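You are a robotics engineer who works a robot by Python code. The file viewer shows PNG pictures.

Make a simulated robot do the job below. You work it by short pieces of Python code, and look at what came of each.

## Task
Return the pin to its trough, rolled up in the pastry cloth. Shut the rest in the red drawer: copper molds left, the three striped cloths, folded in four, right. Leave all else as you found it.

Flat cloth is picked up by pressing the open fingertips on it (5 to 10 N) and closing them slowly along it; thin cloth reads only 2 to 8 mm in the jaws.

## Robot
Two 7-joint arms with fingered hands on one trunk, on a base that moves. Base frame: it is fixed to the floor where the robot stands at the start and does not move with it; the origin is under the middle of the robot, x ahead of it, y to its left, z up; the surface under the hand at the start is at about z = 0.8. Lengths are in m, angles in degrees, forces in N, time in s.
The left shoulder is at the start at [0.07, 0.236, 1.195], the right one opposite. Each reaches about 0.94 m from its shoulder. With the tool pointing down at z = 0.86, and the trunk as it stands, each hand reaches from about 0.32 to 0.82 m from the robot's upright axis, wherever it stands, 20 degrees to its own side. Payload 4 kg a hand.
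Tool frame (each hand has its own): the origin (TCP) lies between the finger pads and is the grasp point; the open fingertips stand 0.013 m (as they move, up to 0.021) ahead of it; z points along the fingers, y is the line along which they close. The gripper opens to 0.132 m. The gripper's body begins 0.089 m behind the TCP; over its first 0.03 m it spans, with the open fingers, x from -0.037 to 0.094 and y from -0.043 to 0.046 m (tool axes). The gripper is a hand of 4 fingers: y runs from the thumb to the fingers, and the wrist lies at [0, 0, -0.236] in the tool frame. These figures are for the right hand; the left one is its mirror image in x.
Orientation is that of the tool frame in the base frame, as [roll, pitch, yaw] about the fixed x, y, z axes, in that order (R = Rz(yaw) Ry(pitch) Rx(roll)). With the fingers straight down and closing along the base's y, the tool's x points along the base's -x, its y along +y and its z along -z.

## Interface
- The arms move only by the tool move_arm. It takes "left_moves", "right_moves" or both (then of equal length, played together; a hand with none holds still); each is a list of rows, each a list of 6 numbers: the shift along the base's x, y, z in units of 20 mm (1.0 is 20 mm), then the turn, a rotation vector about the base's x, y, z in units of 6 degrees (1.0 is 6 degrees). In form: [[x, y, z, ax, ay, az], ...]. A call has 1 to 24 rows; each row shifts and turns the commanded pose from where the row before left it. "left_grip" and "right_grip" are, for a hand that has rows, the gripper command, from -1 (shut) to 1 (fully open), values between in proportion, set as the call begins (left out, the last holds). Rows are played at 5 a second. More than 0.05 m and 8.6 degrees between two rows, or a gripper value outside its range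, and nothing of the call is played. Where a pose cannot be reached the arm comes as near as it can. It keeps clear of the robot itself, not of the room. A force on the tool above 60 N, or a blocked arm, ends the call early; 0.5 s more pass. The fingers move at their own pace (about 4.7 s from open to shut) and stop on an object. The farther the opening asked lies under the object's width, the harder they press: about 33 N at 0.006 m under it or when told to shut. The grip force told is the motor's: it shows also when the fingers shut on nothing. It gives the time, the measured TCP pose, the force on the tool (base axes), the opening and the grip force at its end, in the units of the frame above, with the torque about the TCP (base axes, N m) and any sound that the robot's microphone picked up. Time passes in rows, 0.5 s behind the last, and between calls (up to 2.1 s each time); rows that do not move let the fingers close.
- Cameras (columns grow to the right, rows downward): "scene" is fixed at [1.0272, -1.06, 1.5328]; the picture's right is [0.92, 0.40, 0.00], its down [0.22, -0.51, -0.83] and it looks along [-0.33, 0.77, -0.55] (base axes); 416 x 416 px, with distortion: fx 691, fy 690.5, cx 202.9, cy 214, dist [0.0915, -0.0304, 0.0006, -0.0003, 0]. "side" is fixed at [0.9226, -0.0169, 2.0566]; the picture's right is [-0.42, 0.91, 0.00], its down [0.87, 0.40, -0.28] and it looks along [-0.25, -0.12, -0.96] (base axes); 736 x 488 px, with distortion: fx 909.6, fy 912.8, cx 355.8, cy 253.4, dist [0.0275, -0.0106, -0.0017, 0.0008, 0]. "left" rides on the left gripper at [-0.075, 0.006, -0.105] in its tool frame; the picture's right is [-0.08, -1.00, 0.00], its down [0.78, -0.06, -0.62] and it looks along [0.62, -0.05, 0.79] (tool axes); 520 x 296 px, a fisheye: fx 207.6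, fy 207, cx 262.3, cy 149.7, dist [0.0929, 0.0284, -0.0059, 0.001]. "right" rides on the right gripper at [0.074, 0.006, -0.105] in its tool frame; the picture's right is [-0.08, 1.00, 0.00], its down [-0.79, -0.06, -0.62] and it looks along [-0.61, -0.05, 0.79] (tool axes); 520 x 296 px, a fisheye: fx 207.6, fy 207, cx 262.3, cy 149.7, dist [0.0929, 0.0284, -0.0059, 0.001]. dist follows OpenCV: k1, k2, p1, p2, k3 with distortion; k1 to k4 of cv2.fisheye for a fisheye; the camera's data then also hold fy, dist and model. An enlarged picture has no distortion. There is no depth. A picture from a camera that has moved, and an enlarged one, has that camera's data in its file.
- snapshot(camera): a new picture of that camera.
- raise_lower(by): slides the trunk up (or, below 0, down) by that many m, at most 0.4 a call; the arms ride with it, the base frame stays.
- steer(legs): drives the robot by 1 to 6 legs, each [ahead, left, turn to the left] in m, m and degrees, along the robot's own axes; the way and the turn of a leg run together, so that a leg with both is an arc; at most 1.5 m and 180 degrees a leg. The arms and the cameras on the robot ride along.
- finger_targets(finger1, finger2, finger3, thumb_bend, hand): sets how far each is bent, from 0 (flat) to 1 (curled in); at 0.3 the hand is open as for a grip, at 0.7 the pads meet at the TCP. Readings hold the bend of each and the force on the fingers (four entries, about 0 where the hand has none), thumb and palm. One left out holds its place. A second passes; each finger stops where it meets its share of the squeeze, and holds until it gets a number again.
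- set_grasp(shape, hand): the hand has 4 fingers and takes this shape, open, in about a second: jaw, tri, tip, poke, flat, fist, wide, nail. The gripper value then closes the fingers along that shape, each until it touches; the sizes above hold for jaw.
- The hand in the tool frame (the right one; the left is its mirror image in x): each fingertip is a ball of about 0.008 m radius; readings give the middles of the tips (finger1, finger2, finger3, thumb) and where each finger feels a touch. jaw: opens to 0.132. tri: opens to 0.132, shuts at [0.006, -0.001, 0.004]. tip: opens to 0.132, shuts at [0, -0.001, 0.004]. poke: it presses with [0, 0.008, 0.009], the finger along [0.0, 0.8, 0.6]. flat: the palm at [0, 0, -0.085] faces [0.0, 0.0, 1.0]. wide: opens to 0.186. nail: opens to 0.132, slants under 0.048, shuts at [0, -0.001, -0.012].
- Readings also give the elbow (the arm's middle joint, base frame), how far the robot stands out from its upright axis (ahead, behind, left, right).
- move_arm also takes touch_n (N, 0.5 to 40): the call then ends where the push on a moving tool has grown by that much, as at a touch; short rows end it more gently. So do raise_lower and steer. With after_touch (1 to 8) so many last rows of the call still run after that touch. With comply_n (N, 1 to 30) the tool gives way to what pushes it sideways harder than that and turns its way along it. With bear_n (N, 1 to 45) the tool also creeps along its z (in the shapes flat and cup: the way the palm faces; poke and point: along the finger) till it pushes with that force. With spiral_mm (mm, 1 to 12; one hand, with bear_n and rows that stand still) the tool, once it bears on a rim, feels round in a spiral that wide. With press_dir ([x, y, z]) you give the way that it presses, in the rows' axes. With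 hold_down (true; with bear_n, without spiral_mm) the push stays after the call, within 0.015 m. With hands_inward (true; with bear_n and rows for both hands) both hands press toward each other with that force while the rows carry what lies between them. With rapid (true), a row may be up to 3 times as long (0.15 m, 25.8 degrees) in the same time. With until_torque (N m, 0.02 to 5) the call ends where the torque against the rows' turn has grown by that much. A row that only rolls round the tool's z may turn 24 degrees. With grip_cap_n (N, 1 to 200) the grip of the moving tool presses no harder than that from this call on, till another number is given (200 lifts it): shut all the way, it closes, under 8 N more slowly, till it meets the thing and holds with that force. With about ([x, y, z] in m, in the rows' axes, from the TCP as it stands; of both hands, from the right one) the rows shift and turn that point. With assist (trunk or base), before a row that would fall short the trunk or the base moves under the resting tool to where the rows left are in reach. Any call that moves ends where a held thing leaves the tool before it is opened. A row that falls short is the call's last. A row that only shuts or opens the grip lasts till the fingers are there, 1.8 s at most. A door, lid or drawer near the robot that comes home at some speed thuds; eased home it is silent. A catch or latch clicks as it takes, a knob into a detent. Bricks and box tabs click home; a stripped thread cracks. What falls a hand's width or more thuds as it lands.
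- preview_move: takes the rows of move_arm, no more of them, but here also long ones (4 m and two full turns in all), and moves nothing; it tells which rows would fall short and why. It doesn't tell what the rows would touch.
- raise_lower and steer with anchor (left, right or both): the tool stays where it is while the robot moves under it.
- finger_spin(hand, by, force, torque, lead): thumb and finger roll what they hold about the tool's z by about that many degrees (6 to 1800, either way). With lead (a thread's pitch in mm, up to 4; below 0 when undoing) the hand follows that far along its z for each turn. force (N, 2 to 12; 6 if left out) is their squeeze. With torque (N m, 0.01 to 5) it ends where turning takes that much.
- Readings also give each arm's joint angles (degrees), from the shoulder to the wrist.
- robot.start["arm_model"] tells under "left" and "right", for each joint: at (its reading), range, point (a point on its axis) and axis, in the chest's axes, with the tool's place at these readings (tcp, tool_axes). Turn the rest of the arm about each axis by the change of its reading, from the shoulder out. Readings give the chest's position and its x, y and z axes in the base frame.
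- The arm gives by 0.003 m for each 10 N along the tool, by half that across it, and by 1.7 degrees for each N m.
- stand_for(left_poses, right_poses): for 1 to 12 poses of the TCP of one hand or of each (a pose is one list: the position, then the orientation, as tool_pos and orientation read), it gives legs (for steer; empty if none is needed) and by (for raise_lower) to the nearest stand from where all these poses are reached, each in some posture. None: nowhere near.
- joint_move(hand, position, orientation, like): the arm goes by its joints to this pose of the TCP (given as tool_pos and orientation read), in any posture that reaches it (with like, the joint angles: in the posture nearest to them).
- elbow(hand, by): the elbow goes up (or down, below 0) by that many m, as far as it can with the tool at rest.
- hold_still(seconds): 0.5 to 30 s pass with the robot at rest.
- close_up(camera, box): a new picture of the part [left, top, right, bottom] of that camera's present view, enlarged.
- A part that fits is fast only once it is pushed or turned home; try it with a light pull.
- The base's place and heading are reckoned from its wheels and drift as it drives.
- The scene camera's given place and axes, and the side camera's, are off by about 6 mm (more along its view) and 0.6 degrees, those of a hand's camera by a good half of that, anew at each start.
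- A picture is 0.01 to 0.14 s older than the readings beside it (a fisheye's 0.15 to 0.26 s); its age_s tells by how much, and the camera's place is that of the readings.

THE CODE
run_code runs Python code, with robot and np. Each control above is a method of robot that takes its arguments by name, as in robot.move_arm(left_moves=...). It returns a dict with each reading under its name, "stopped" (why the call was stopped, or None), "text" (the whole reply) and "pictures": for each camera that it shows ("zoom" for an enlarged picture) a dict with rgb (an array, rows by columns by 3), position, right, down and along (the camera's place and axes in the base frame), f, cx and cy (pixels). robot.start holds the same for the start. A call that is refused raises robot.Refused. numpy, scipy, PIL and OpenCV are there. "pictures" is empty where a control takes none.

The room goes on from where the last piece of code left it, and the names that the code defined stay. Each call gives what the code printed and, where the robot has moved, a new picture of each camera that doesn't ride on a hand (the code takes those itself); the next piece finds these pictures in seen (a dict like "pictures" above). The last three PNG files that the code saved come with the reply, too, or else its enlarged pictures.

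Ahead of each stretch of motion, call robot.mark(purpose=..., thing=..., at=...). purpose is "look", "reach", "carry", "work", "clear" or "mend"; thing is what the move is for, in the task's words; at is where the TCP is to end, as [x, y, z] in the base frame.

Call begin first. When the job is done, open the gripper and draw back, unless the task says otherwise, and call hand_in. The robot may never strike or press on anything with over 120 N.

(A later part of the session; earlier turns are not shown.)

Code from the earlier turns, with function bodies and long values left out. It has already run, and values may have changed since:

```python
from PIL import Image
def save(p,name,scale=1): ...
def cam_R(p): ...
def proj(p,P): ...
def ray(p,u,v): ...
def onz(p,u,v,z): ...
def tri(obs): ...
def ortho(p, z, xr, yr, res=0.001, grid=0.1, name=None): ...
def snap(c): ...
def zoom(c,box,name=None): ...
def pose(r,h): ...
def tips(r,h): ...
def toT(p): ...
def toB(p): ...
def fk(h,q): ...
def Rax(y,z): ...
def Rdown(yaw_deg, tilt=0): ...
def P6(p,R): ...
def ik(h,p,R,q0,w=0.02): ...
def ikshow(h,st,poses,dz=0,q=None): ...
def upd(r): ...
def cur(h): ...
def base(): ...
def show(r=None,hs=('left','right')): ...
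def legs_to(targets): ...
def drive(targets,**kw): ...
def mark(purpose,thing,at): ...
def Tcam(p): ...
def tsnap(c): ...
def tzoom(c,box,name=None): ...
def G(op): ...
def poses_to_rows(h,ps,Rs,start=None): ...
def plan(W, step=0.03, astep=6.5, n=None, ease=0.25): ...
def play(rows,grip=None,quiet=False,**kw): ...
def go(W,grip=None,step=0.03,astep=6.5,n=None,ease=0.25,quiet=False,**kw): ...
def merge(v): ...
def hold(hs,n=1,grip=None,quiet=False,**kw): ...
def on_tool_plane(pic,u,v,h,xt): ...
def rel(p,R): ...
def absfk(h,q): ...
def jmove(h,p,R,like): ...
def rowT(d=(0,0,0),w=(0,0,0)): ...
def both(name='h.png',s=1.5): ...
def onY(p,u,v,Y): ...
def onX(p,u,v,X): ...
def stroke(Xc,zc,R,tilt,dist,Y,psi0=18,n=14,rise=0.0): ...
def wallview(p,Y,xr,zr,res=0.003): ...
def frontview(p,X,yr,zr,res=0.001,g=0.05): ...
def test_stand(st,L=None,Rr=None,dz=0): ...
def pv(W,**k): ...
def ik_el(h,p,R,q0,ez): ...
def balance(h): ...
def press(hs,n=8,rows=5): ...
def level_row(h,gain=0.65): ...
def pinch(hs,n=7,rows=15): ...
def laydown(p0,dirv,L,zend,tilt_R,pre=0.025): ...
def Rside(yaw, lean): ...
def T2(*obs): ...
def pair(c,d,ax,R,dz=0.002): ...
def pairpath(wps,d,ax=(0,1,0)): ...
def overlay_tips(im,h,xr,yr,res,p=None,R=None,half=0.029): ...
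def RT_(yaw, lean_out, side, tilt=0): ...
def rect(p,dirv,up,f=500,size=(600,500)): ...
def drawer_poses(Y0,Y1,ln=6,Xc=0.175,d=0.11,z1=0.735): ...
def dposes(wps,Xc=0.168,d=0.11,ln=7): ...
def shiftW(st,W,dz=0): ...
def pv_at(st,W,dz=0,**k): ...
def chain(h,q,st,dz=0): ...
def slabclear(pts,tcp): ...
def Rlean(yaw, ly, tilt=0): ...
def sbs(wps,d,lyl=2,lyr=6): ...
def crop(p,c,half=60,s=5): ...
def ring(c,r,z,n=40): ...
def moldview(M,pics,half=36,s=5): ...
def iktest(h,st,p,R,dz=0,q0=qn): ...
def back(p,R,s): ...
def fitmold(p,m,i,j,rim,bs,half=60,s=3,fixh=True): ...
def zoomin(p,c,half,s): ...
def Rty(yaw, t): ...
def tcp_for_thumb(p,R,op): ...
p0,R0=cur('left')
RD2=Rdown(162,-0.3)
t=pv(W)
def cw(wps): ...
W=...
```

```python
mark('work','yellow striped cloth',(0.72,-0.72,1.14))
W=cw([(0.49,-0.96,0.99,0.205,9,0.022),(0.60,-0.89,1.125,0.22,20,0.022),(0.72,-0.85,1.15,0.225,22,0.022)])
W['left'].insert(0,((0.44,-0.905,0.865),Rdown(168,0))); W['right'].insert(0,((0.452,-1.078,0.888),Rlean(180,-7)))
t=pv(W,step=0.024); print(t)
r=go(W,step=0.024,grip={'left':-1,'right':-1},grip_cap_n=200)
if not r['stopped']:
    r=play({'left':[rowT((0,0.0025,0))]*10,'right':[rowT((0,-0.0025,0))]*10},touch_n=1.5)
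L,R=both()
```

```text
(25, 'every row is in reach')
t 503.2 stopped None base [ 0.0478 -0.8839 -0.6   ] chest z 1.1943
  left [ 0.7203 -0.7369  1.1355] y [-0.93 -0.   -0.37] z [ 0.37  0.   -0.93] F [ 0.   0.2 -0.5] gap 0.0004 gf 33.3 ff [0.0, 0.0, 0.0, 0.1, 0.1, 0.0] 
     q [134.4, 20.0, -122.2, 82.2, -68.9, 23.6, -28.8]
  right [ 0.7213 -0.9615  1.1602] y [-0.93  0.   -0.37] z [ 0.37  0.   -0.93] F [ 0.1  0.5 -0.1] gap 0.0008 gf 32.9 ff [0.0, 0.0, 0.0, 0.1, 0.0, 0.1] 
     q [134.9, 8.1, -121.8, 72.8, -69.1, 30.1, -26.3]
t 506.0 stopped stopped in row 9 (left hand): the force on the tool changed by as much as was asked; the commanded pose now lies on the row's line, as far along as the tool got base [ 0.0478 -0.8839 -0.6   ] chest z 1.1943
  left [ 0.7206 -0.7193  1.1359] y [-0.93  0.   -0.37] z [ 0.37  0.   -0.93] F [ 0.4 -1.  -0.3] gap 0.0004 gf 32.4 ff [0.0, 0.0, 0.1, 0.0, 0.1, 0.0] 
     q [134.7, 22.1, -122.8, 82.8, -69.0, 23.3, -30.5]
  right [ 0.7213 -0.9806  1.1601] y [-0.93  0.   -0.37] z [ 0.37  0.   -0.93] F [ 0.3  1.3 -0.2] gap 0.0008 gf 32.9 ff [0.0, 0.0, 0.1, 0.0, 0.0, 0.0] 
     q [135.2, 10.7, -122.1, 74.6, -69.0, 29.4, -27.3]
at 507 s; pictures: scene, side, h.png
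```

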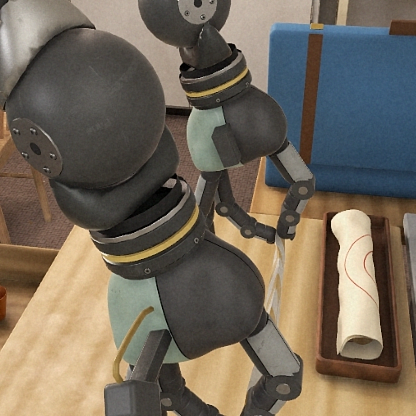

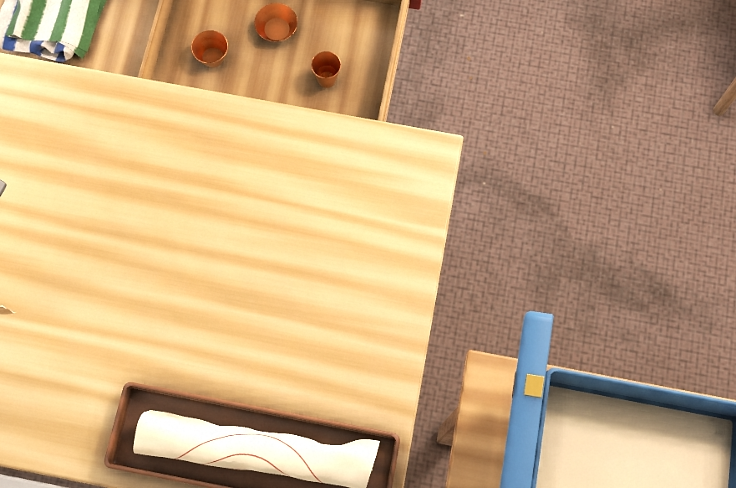

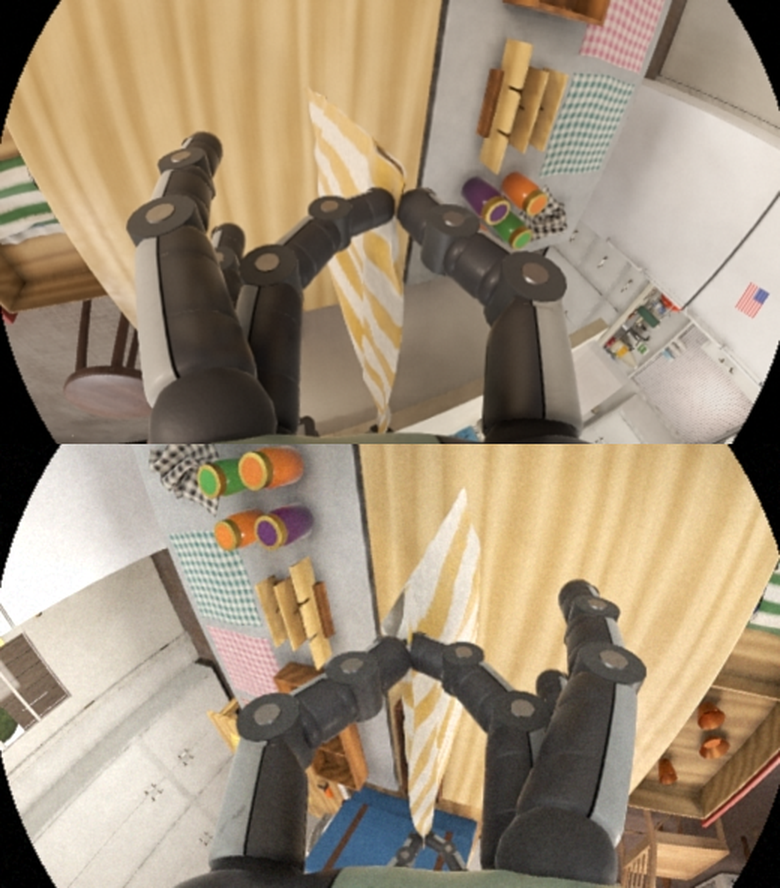

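```python
sd=tsnap('side')
print(onX(L,310/1.5,88/1.5,0.722),onX(R,465/1.5,(486-444)/1.5,0.722),onX(sd,12,311,0.722))
z0=tzoom('left',[190,40,330,180],'z0.png'); z1=tzoom('right',[210,20,350,160],'z1.png')
try: print(tri([(L,310/1.5,88/1.5),(sd,12,311)]))
except Exception as e: print(e)
```

```text
[ 0.722  -0.7223  0.9111] [ 0.722  -1.0275  1.0021] [ 0.722  -0.7382  0.8525]
(array([ 0.7262, -0.7298,  0.8754]), [0.0014675806603079294, 0.001466926438161024])
at 511 s; pictures: z0.png, z1.png
```

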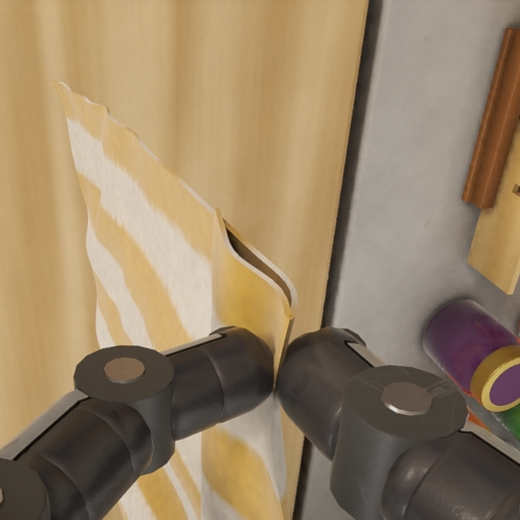

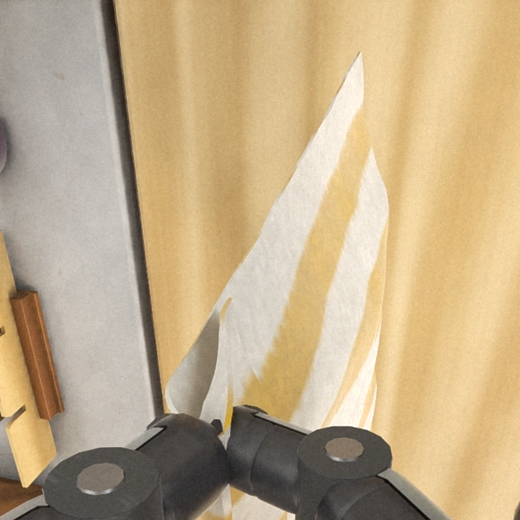

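```python
def cw2(wps,Y=-0.85,d=0.2608,o=0.022):
    Lw=[];Rw=[]
    for X,z,tl,ph in wps:
        v=o/2*np.array([-np.sin(np.radians(ph)),0,np.cos(np.radians(ph))]); c=np.array([X,Y,z])
        Lw.append((c+[0,d/2,0]-v,Rdown(180,tl))); Rw.append((c-[0,d/2,0]+v,Rdown(180,tl)))
    return {'left':Lw,'right':Rw}
W=cw2([(0.712,1.09,20,0),(0.615,0.985,11,25),(0.52,0.885,3,55),(0.46,0.832,-2,85)])
W2=cw2([(0.42,0.824,-2,88)])
t=pv({h:W[h]+W2[h] for h in W},step=0.02); print(t)
if 'every' in t[1]:
    r=go(W,step=0.02,ease=0.15)
    r=go(W2,n=5,ease=0,grip={'left':G(0.03),'right':G(0.03)},quiet=True)
    mark('clear','yellow striped cloth',(0.53,-0.74,0.91))
    W={'left':[((0.425,-0.72,0.85),Rdown(180,-1)),((0.45,-0.73,0.895),Rdown(180,0)),((0.535,-0.74,0.905),Rdown(180,-0.3))],
       'right':[((0.403,-0.98,0.85),Rdown(180,-1)),((0.44,-0.97,0.895),Rdown(180,0)),((0.535,-0.96,0.905),Rdown(180,-0.6))]}
    r=go(W,step=0.026,grip={'left':G(0.042),'right':G(0.042)})
    L,R=both()
    a=ortho(L,0.801,(0.33,0.78),(-1.08,-0.63),res=0.001,grid=0.05)
    b=ortho(R,0.801,(0.33,0.78),(-1.08,-0.63),res=0.001,grid=0.05)
    Image.fromarray(np.hstack([a,b])).resize((1350,675),Image.LANCZOS).save('o.png')
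```

```text
(28, 'every row is in reach')
t 518.8 stopped None base [ 0.0478 -0.8839 -0.6   ] chest z 1.1954
  left [ 0.4702 -0.7197  0.8308] y [-1.    0.    0.03] z [-0.03 -0.   -1.  ] F [ 0.5 -0.   0.2] gap 0.0008 gf 32.3 ff [0.0, 0.0, 0.0, 0.0, 0.0, 0.0] 
     q [111.0, 33.3, -127.0, 122.2, -59.8, 3.7, -5.8]
  right [ 0.4478 -0.981   0.8332] y [-1.   -0.    0.03] z [-0.03  0.   -1.  ] F [ 0.5  0.5 -0.1] gap 0.0008 gf 33.0 ff [0.0, 0.1, 0.1, 0.0, 0.0, 0.1] 
     q [109.5, 21.6, -122.7, 121.9, -59.0, 4.4, 5.3]
t 522.7 stopped None base [ 0.0478 -0.8839 -0.6   ] chest z 1.1951
  left [ 0.5344 -0.7396  0.9056] y [-1.    0.    0.01] z [-0.01 -0.   -1.  ] F [-0.   0.4  0. ] gap 0.0429 gf 0.0 ff [0.1, 0.0, 0.0, 0.0, 0.0, 0.1] 
     q [118.3, 29.0, -123.3, 112.2, -63.6, 16.4, -9.8]
  right [ 0.5346 -0.9602  0.9058] y [-1.   -0.    0.01] z [-0.01 -0.   -1.  ] F [ 0.4  0.3 -0.1] gap 0.0414 gf 0.1 ff [0.1, 0.0, 0.0, 0.0, 0.0, 0.0] 
     q [115.8, 18.0, -119.2, 106.6, -63.4, 18.3, -4.0]
at 523 s; pictures: scene, side, h.png, o.png
```

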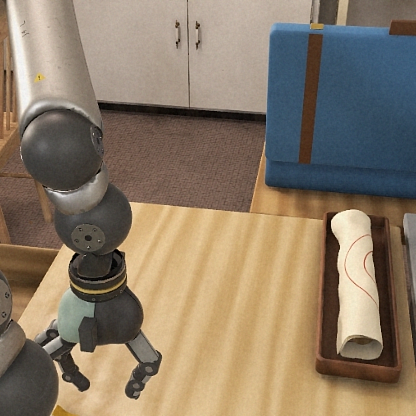

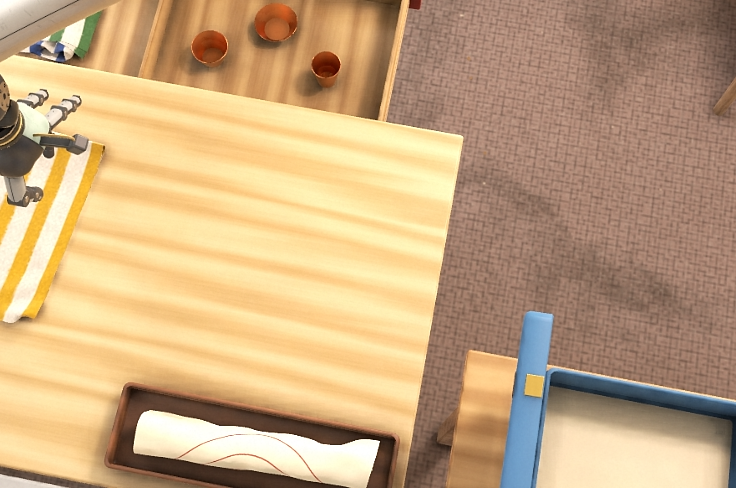

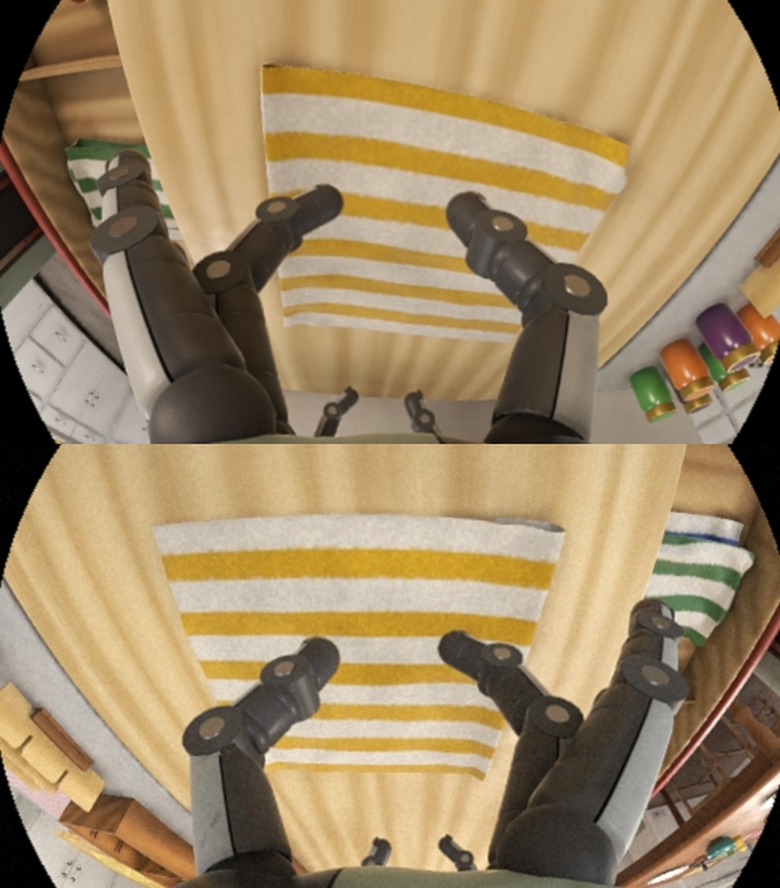

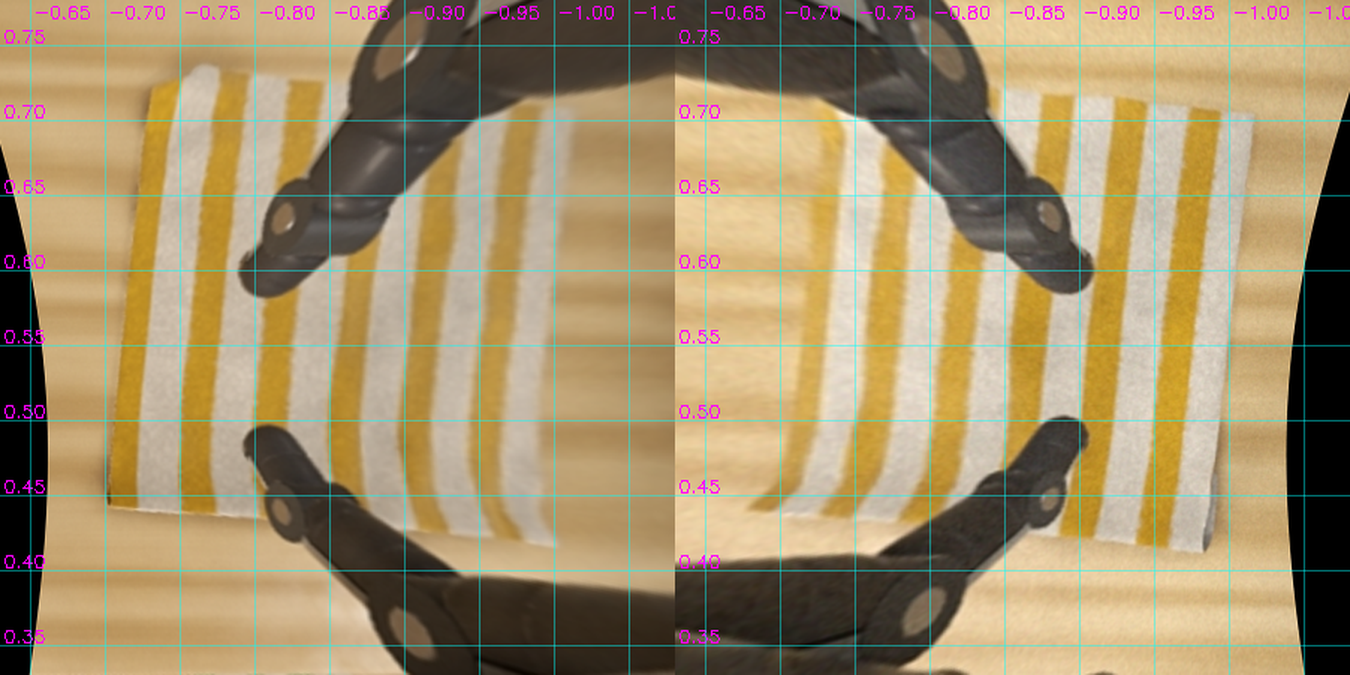

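```python
L38,R38=L,R
z0=tzoom('left',[160,20,260,90]); z1=tzoom('right',[310,25,400,85]); z2=tzoom('left',[370,70,440,140]); z3=tzoom('side',[60,125,125,200])
def sq(z): 
    im=z['rgb']; return np.array(Image.fromarray(im).resize((520,int(520*im.shape[0]/im.shape[1]))).crop((0,0,520,520)))
Image.fromarray(np.vstack([np.hstack([sq(z0),sq(z1)]),np.hstack([sq(z2),sq(z3)])])).save('z.png')
a=ortho(z0,0.801,(0.40,0.55),(-0.76,-0.67),res=0.00025,grid=0.02); b=ortho(z1,0.801,(0.38,0.53),(-1.04,-0.95),res=0.00025,grid=0.02)
c=ortho(z2,0.801,(0.63,0.78),(-0.81,-0.70),res=0.00025,grid=0.02)
Image.fromarray(np.hstack([a[:598],b[:598],c[:598]])).save('o.png')
```

```text
at 523 s; pictures: z.png, o.png
```

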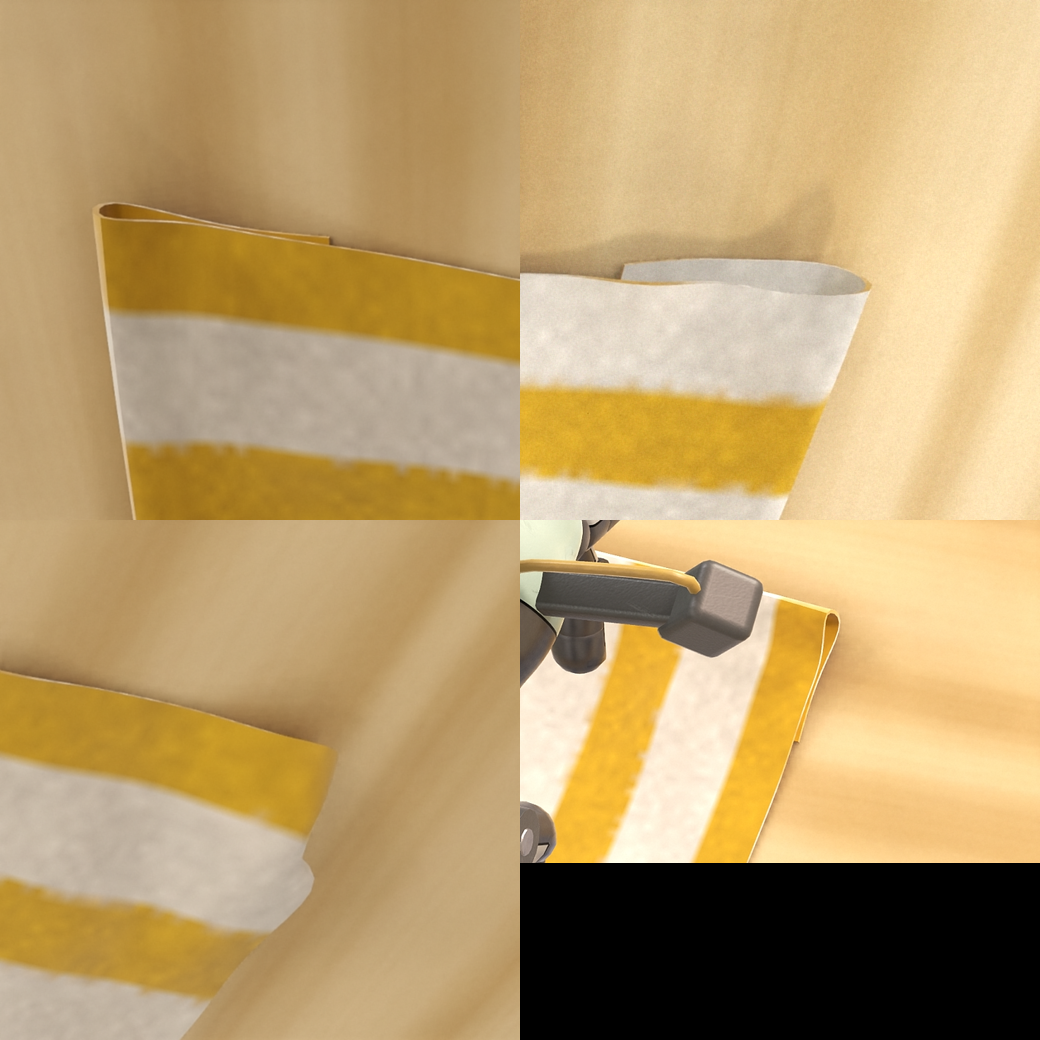

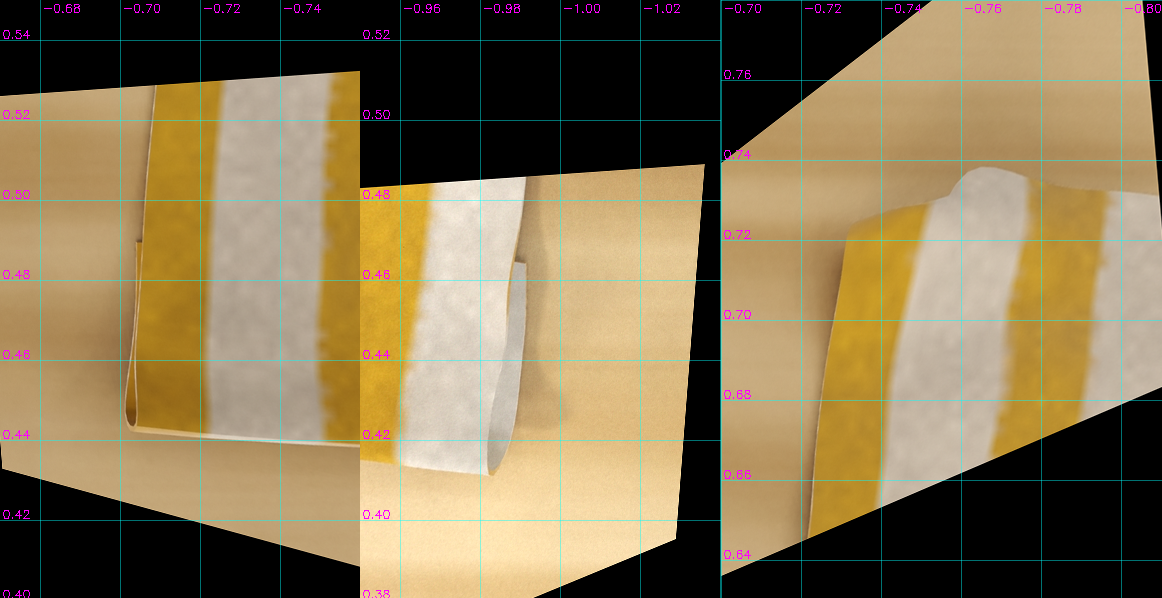

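```python
mark('reach','yellow striped cloth',(0.558,-0.748,0.813))
RLy=Rlean(174,1,-0.1); RRy=Rlean(174,1,-0.6)
W={'left':[((0.556,-0.747,0.85),RLy),((0.558,-0.748,0.817),RLy)],'right':[((0.534,-0.962,0.85),RRy),((0.534,-0.962,0.819),RRy)]}
t=pv(W); print(t)
r=go(W,step=0.018,grip={'left':G(0.035),'right':G(0.035)},quiet=True)
r=press(('left','right'),n=7)
r=pinch(('left','right'),n=7,rows=11)
L,R=both()
```

```text
(4, 'every row is in reach')
left [ 0.558  -0.748   0.8114] balance,F,xoff [0.34  8.009 0.001]
right [ 0.5347 -0.961   0.8141] balance,F,xoff [0.718 7.903 0.001]
t 528.5 stopped None base [ 0.0477 -0.8839 -0.6   ] chest z 1.1948
  left [ 0.5576 -0.7484  0.8115] y [-0.99  0.1   0.  ] z [-0.   -0.01 -1.  ] F [ 0.7 -0.7  4.3] gap 0.0 gf 33.0 ff [0.1, 0.1, 0.0, 0.0, 0.0, 0.0] 
     q [106.8, 24.6, -127.1, 103.1, -56.9, 8.6, -19.4]
  right [ 0.5347 -0.9602  0.8144] y [-0.99  0.1   0.02] z [-0.02 -0.02 -1.  ] F [-0.8 -0.8  2.8] gap 0.0 gf 33.4 ff [0.0, 0.0, 0.0, 0.0, 0.0, 0.0] 
     q [105.7, 14.9, -123.7, 102.0, -59.1, 9.8, 0.3]
left [0.11, 0.71, 0.09, 0.7] [[-0.0228, 0.0925, -0.0042], [-0.0005, 0.0056, 0.0053], [0.0232, 0.0944, -0.0045], [-0.0008, -0.005, 0.0039]]
right [0.12, 0.71, 0.1, 0.7] [[0.0234, 0.0919, -0.0041], [-0.0002, 0.0058, 0.0055], [-0.0229, 0.0942, -0.0058], [-0.0002, -0.0081, 0.0026]]
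at 530 s; pictures: scene, side, h.png
```

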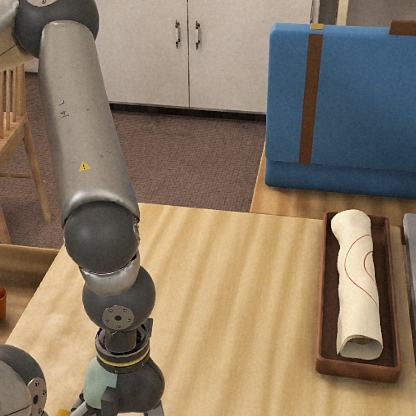

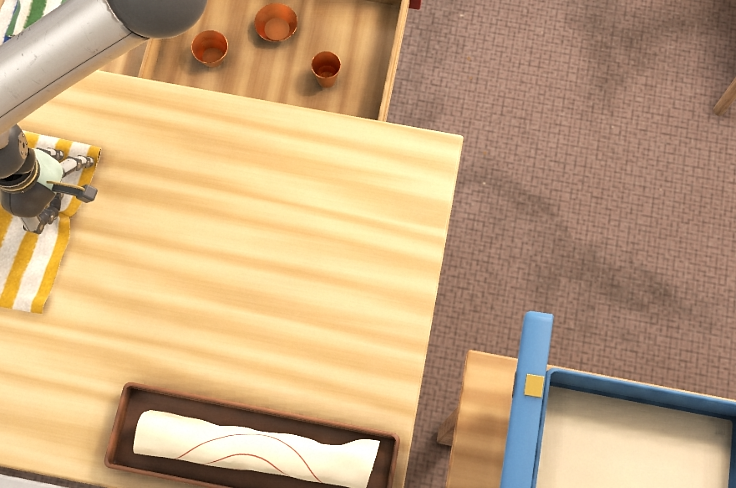

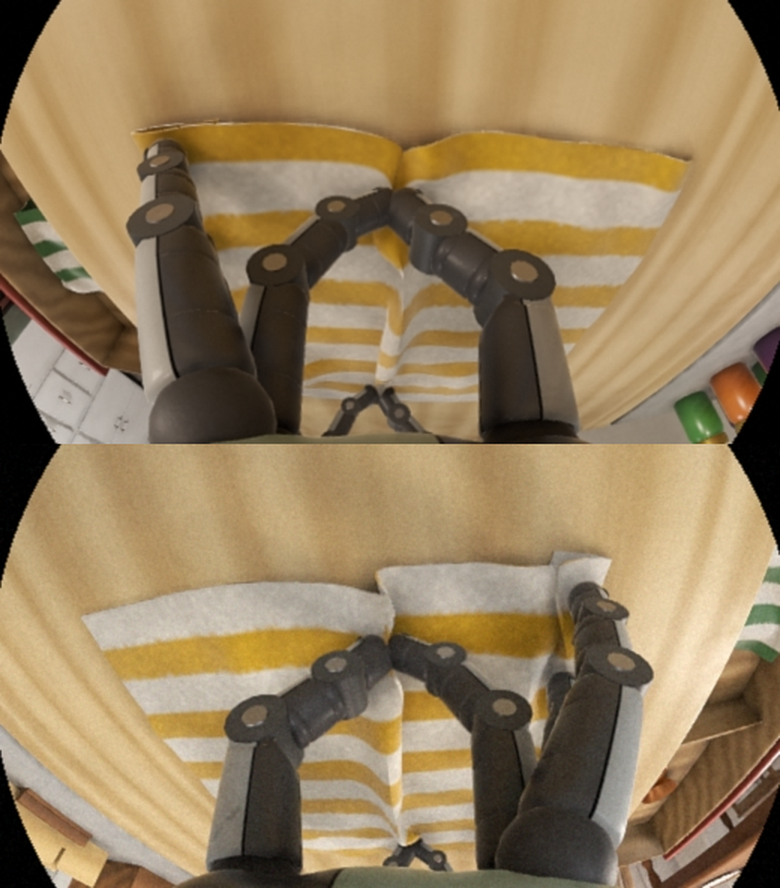

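```python
z0=tzoom('left',[205,80,325,200]); z1=tzoom('right',[205,70,325,190]); z3=tzoom('side',[10,170,110,270])
Image.fromarray(np.hstack([sq(z0),sq(z1),sq(z3)])).save('z.png')
```

```text
at 530 s; pictures: z.png
```

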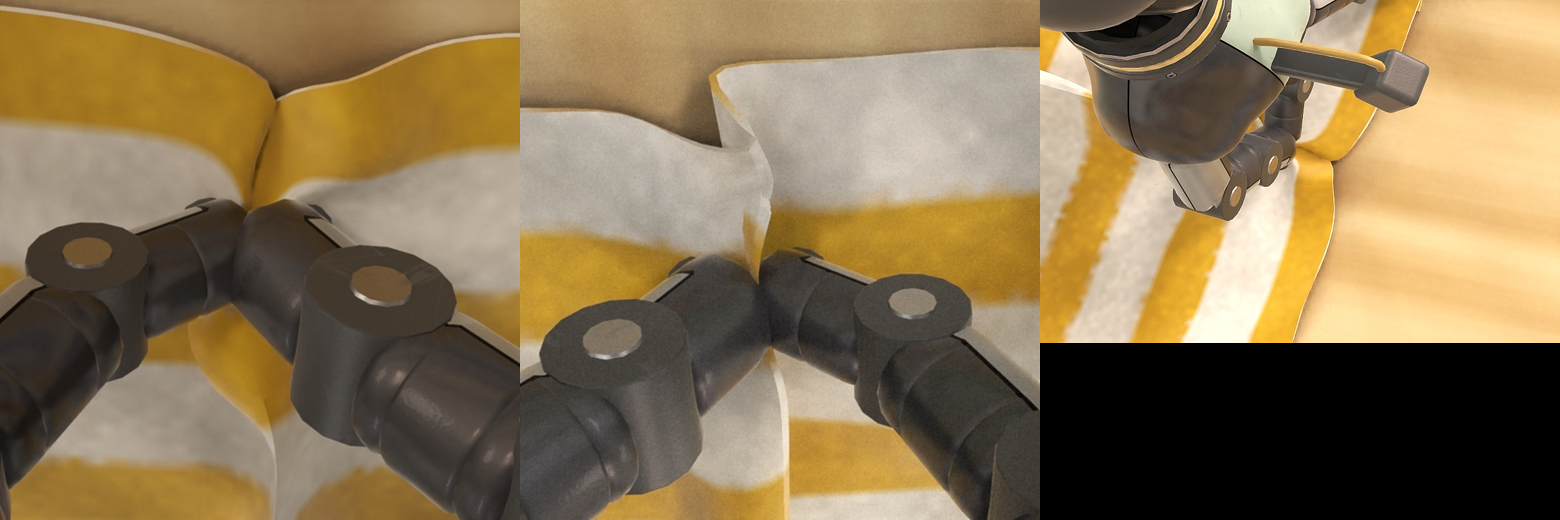

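```python
mark('work','yellow striped cloth',(0.558,-0.748,0.99))
pl,_=cur('left'); pr,_=cur('right')
r=go({'left':[((pl[0],pl[1]+0.0005,0.845),None)],'right':[((pr[0],pr[1]-0.0005,0.847),None)]},step=0.012)
print(r['left_fingertips'],r['right_fingertips'])
L,R=both()
```

```text
t 531.0 stopped None base [ 0.0478 -0.8839 -0.6   ] chest z 1.1948
  left [ 0.5574 -0.7476  0.8435] y [-0.99  0.1   0.  ] z [-0.   -0.01 -1.  ] F [-0.1  0.2  0.2] gap 0.0 gf 24.7 ff [0.0, 0.0, 0.0, 0.0, 0.0, 0.0] 
     q [110.2, 25.9, -125.4, 105.1, -59.6, 11.2, -18.8]
  right [ 0.5346 -0.9619  0.8447] y [-0.99  0.1   0.02] z [-0.02 -0.01 -1.  ] F [ 0.5  0.2 -0.4] gap 0.0 gf 32.6 ff [0.0, 0.1, 0.1, 0.0, 0.1, 0.0] 
     q [108.8, 16.2, -121.7, 104.0, -61.4, 12.3, 0.8]
[[-0.0229, 0.0788, 0.0032], [-0.0005, 0.0063, 0.0062], [0.0229, 0.0783, 0.003], [-0.0008, -0.005, 0.0039]] [[0.0229, 0.0782, 0.0023], [0.0002, 0.0052, 0.0057], [-0.0227, 0.0781, 0.0029], [0.0, -0.0059, 0.0023]]
at 532 s; pictures: scene, side, h.png
```

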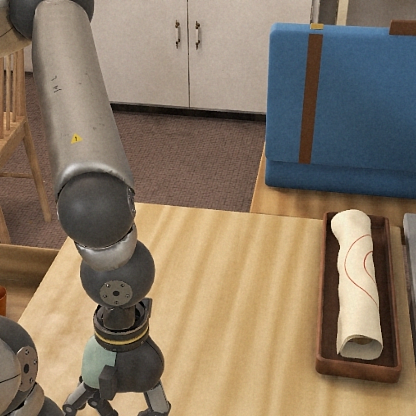

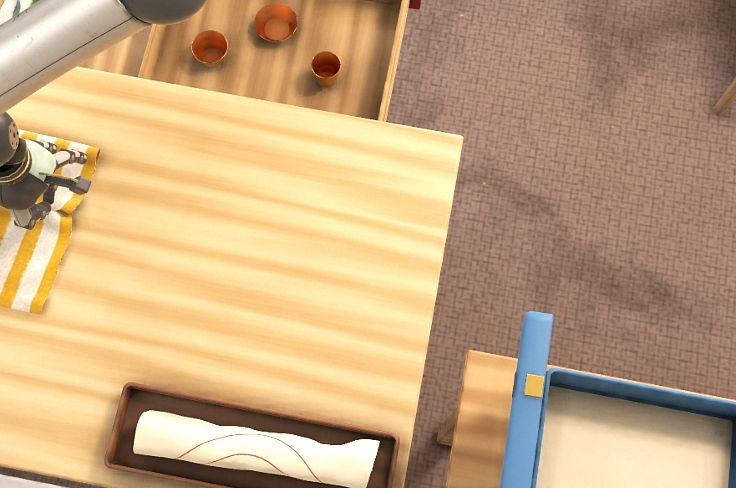

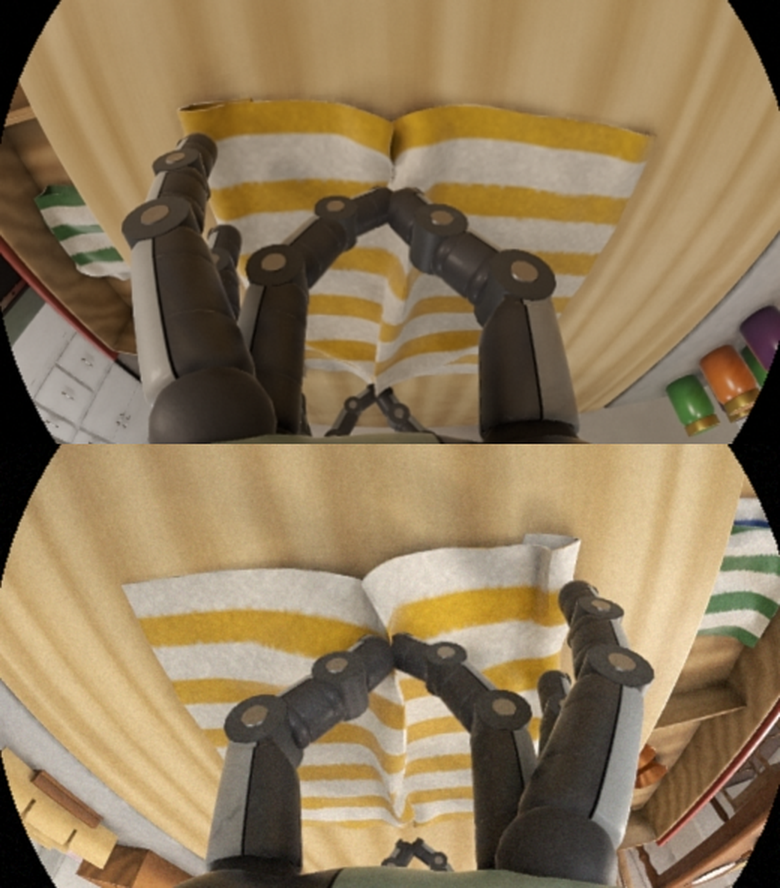

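```python
mark('mend','yellow striped cloth',(0.558,-0.748,0.813))
r=hold(('left',),n=9,grip={'left':G(0.05)})
z0=tzoom('left',[185,60,345,220]); z3=tzoom('side',[10,160,110,260]); z1=tzoom('right',[205,70,325,190])
Image.fromarray(np.hstack([sq(z0),sq(z1),sq(z3)])).save('z.png')
a=ortho(z0,0.803,(0.49,0.63),(-0.88,-0.70),res=0.00025,grid=0.02,name='o.png')
```

```text
t 534.4 stopped None base [ 0.0478 -0.8839 -0.6   ] chest z 1.1949
  left [ 0.5578 -0.7476  0.8436] y [-0.99  0.1   0.  ] z [-0.   -0.01 -1.  ] F [-0.2  0.3  0. ] gap 0.0513 gf 0.0 ff [0.0, 0.1, 0.0, 0.0, 0.0, 0.0] 
     q [110.2, 25.8, -125.4, 105.0, -59.6, 11.2, -18.9]
at 536 s; pictures: scene, side, z.png, o.png
```

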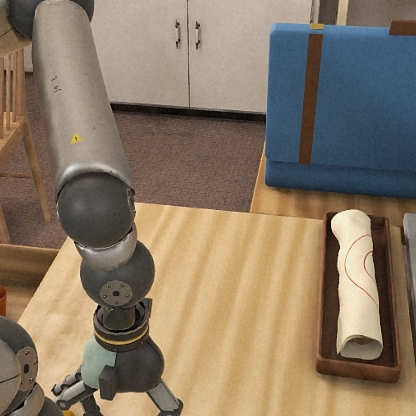

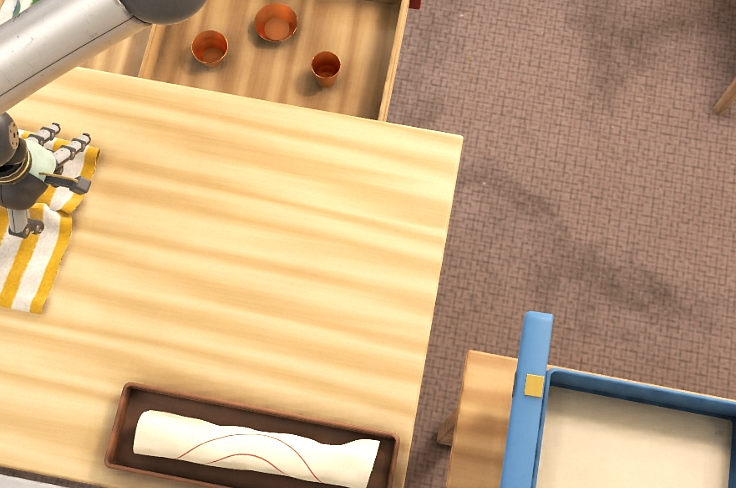

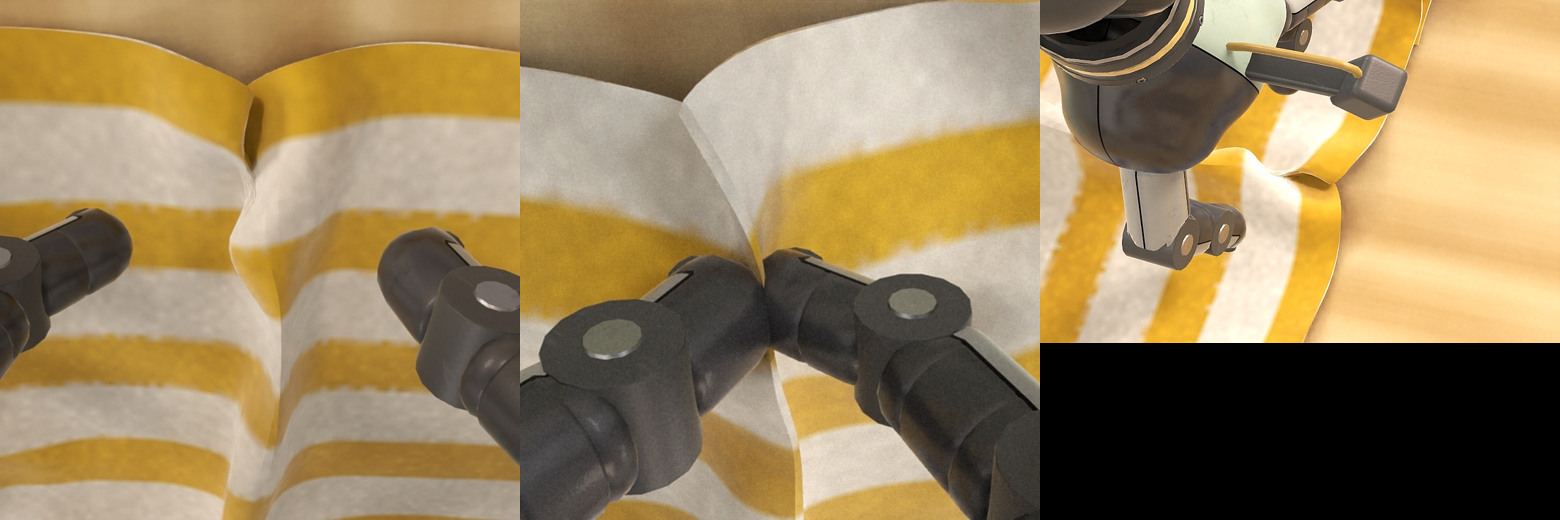

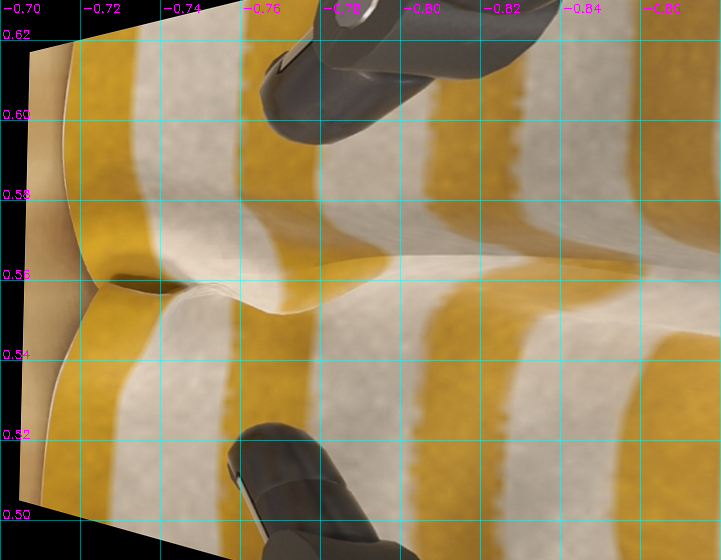

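```python
RLy=Rlean(175,1,-0.3)
r=go({'left':[((0.5585,-0.760,0.817),RLy)]},n=4,grip={'left':G(0.038)},quiet=True)
r=press(('left',),n=6,rows=4)
r=pinch(('left',),n=6,rows=12)
z0=tzoom('left',[205,80,325,200],'z.png')
```

```text
left [ 0.5585 -0.7604  0.8116] balance,F,xoff [-0.36   6.114  0.006]
t 541.9 stopped None base [ 0.0478 -0.8839 -0.6   ] chest z 1.1948
  left [ 0.56   -0.7607  0.8124] y [-1.    0.08 -0.  ] z [ 0.   -0.02 -1.  ] F [ 1.5 -0.3  5.9] gap 0.0 gf 33.0 ff [0.0, 0.1, 0.0, 0.0, 0.0, 0.0] 
     q [105.9, 23.9, -125.5, 102.5, -57.6, 8.2, -17.9]
left [0.16, 0.71, 0.16, 0.7] [[-0.0225, 0.0887, -0.001], [-0.0002, 0.0072, 0.0045], [0.0226, 0.0882, -0.001], [-0.0001, -0.0101, 0.0039]]
at 543 s; pictures: scene, side, z.png
```

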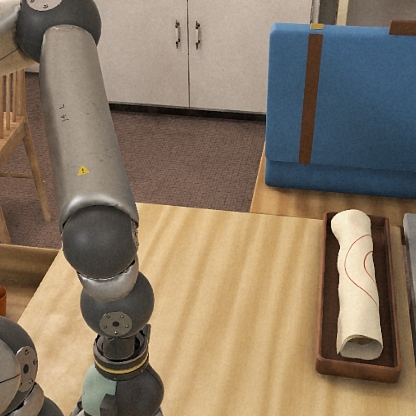

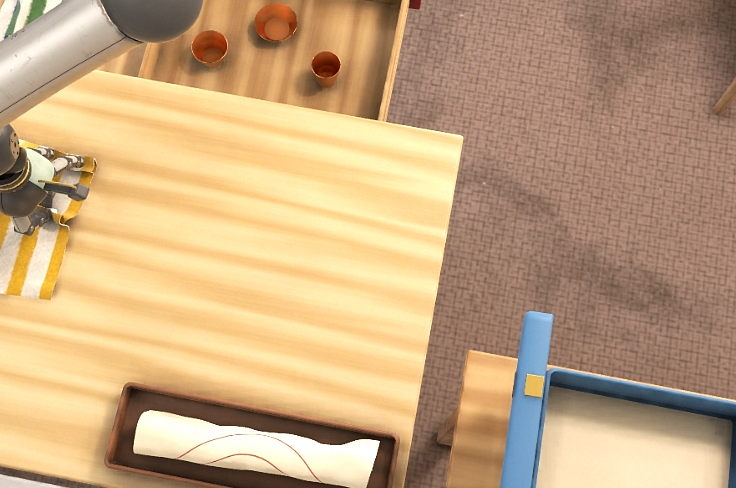

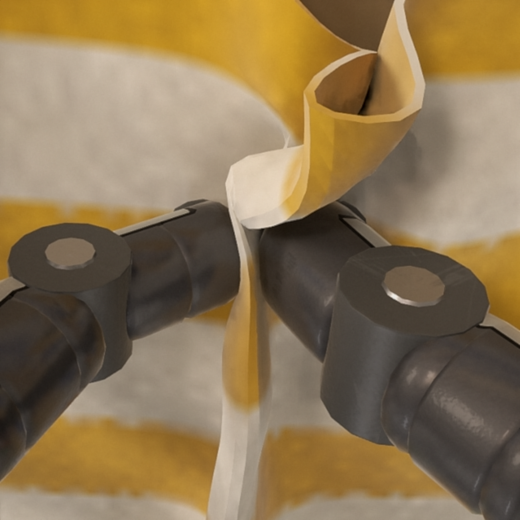

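```python
mark('work','yellow striped cloth',(0.56,-0.76,0.975))
pl,Rl0=cur('left'); pr,Rr0=cur('right'); print(pl-pr,np.linalg.norm(pl-pr))
dY=np.linalg.norm((pl-pr)[:2])
W={'left':[((0.56,-0.7603,0.862),None),((0.558,-0.759,0.93),Rdown(177,0)),((0.562,-0.749,0.975),Rdown(180,1))],
   'right':[((0.535,-0.9625,0.888),None),((0.545,-0.9628,0.954),Rdown(177,0)),((0.562,-0.749-dY-0.0012,0.999),Rdown(180,1))]}
t=pv(W,step=0.015); print(t)
r=go(W,step=0.015)
L,R=both()
z0=tzoom('left',[205,10,325,150]); z1=tzoom('right',[205,10,325,150]); z3=tzoom('side',[0,140,120,260])
Image.fromarray(np.hstack([sq(z0),sq(z1),sq(z3)])).save('z.png')
```

```text
[ 0.0252  0.2012 -0.0322] 0.20534802166078928
(13, 'every row is in reach')
t 546.5 stopped None base [ 0.0478 -0.8839 -0.6   ] chest z 1.195
  left [ 0.5609 -0.749   0.973 ] y [-1.    0.01 -0.01] z [ 0.01  0.   -1.  ] F [-0.   0.4  0. ] gap 0.0 gf 32.8 ff [0.0, 0.0, 0.1, 0.0, 0.0, 0.0] 
     q [122.8, 27.5, -118.1, 106.8, -70.3, 23.2, -13.6]
  right [ 0.5619 -0.9528  0.9996] y [-1.   -0.   -0.02] z [ 0.02 -0.   -1.  ] F [ 0.7  0.3 -0.5] gap 0.0 gf 32.9 ff [0.0, 0.1, 0.0, 0.0, 0.0, 0.0] 
     q [124.4, 16.8, -115.4, 101.1, -69.3, 28.1, -8.2]
at 549 s; pictures: scene, side, h.png, z.png
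```

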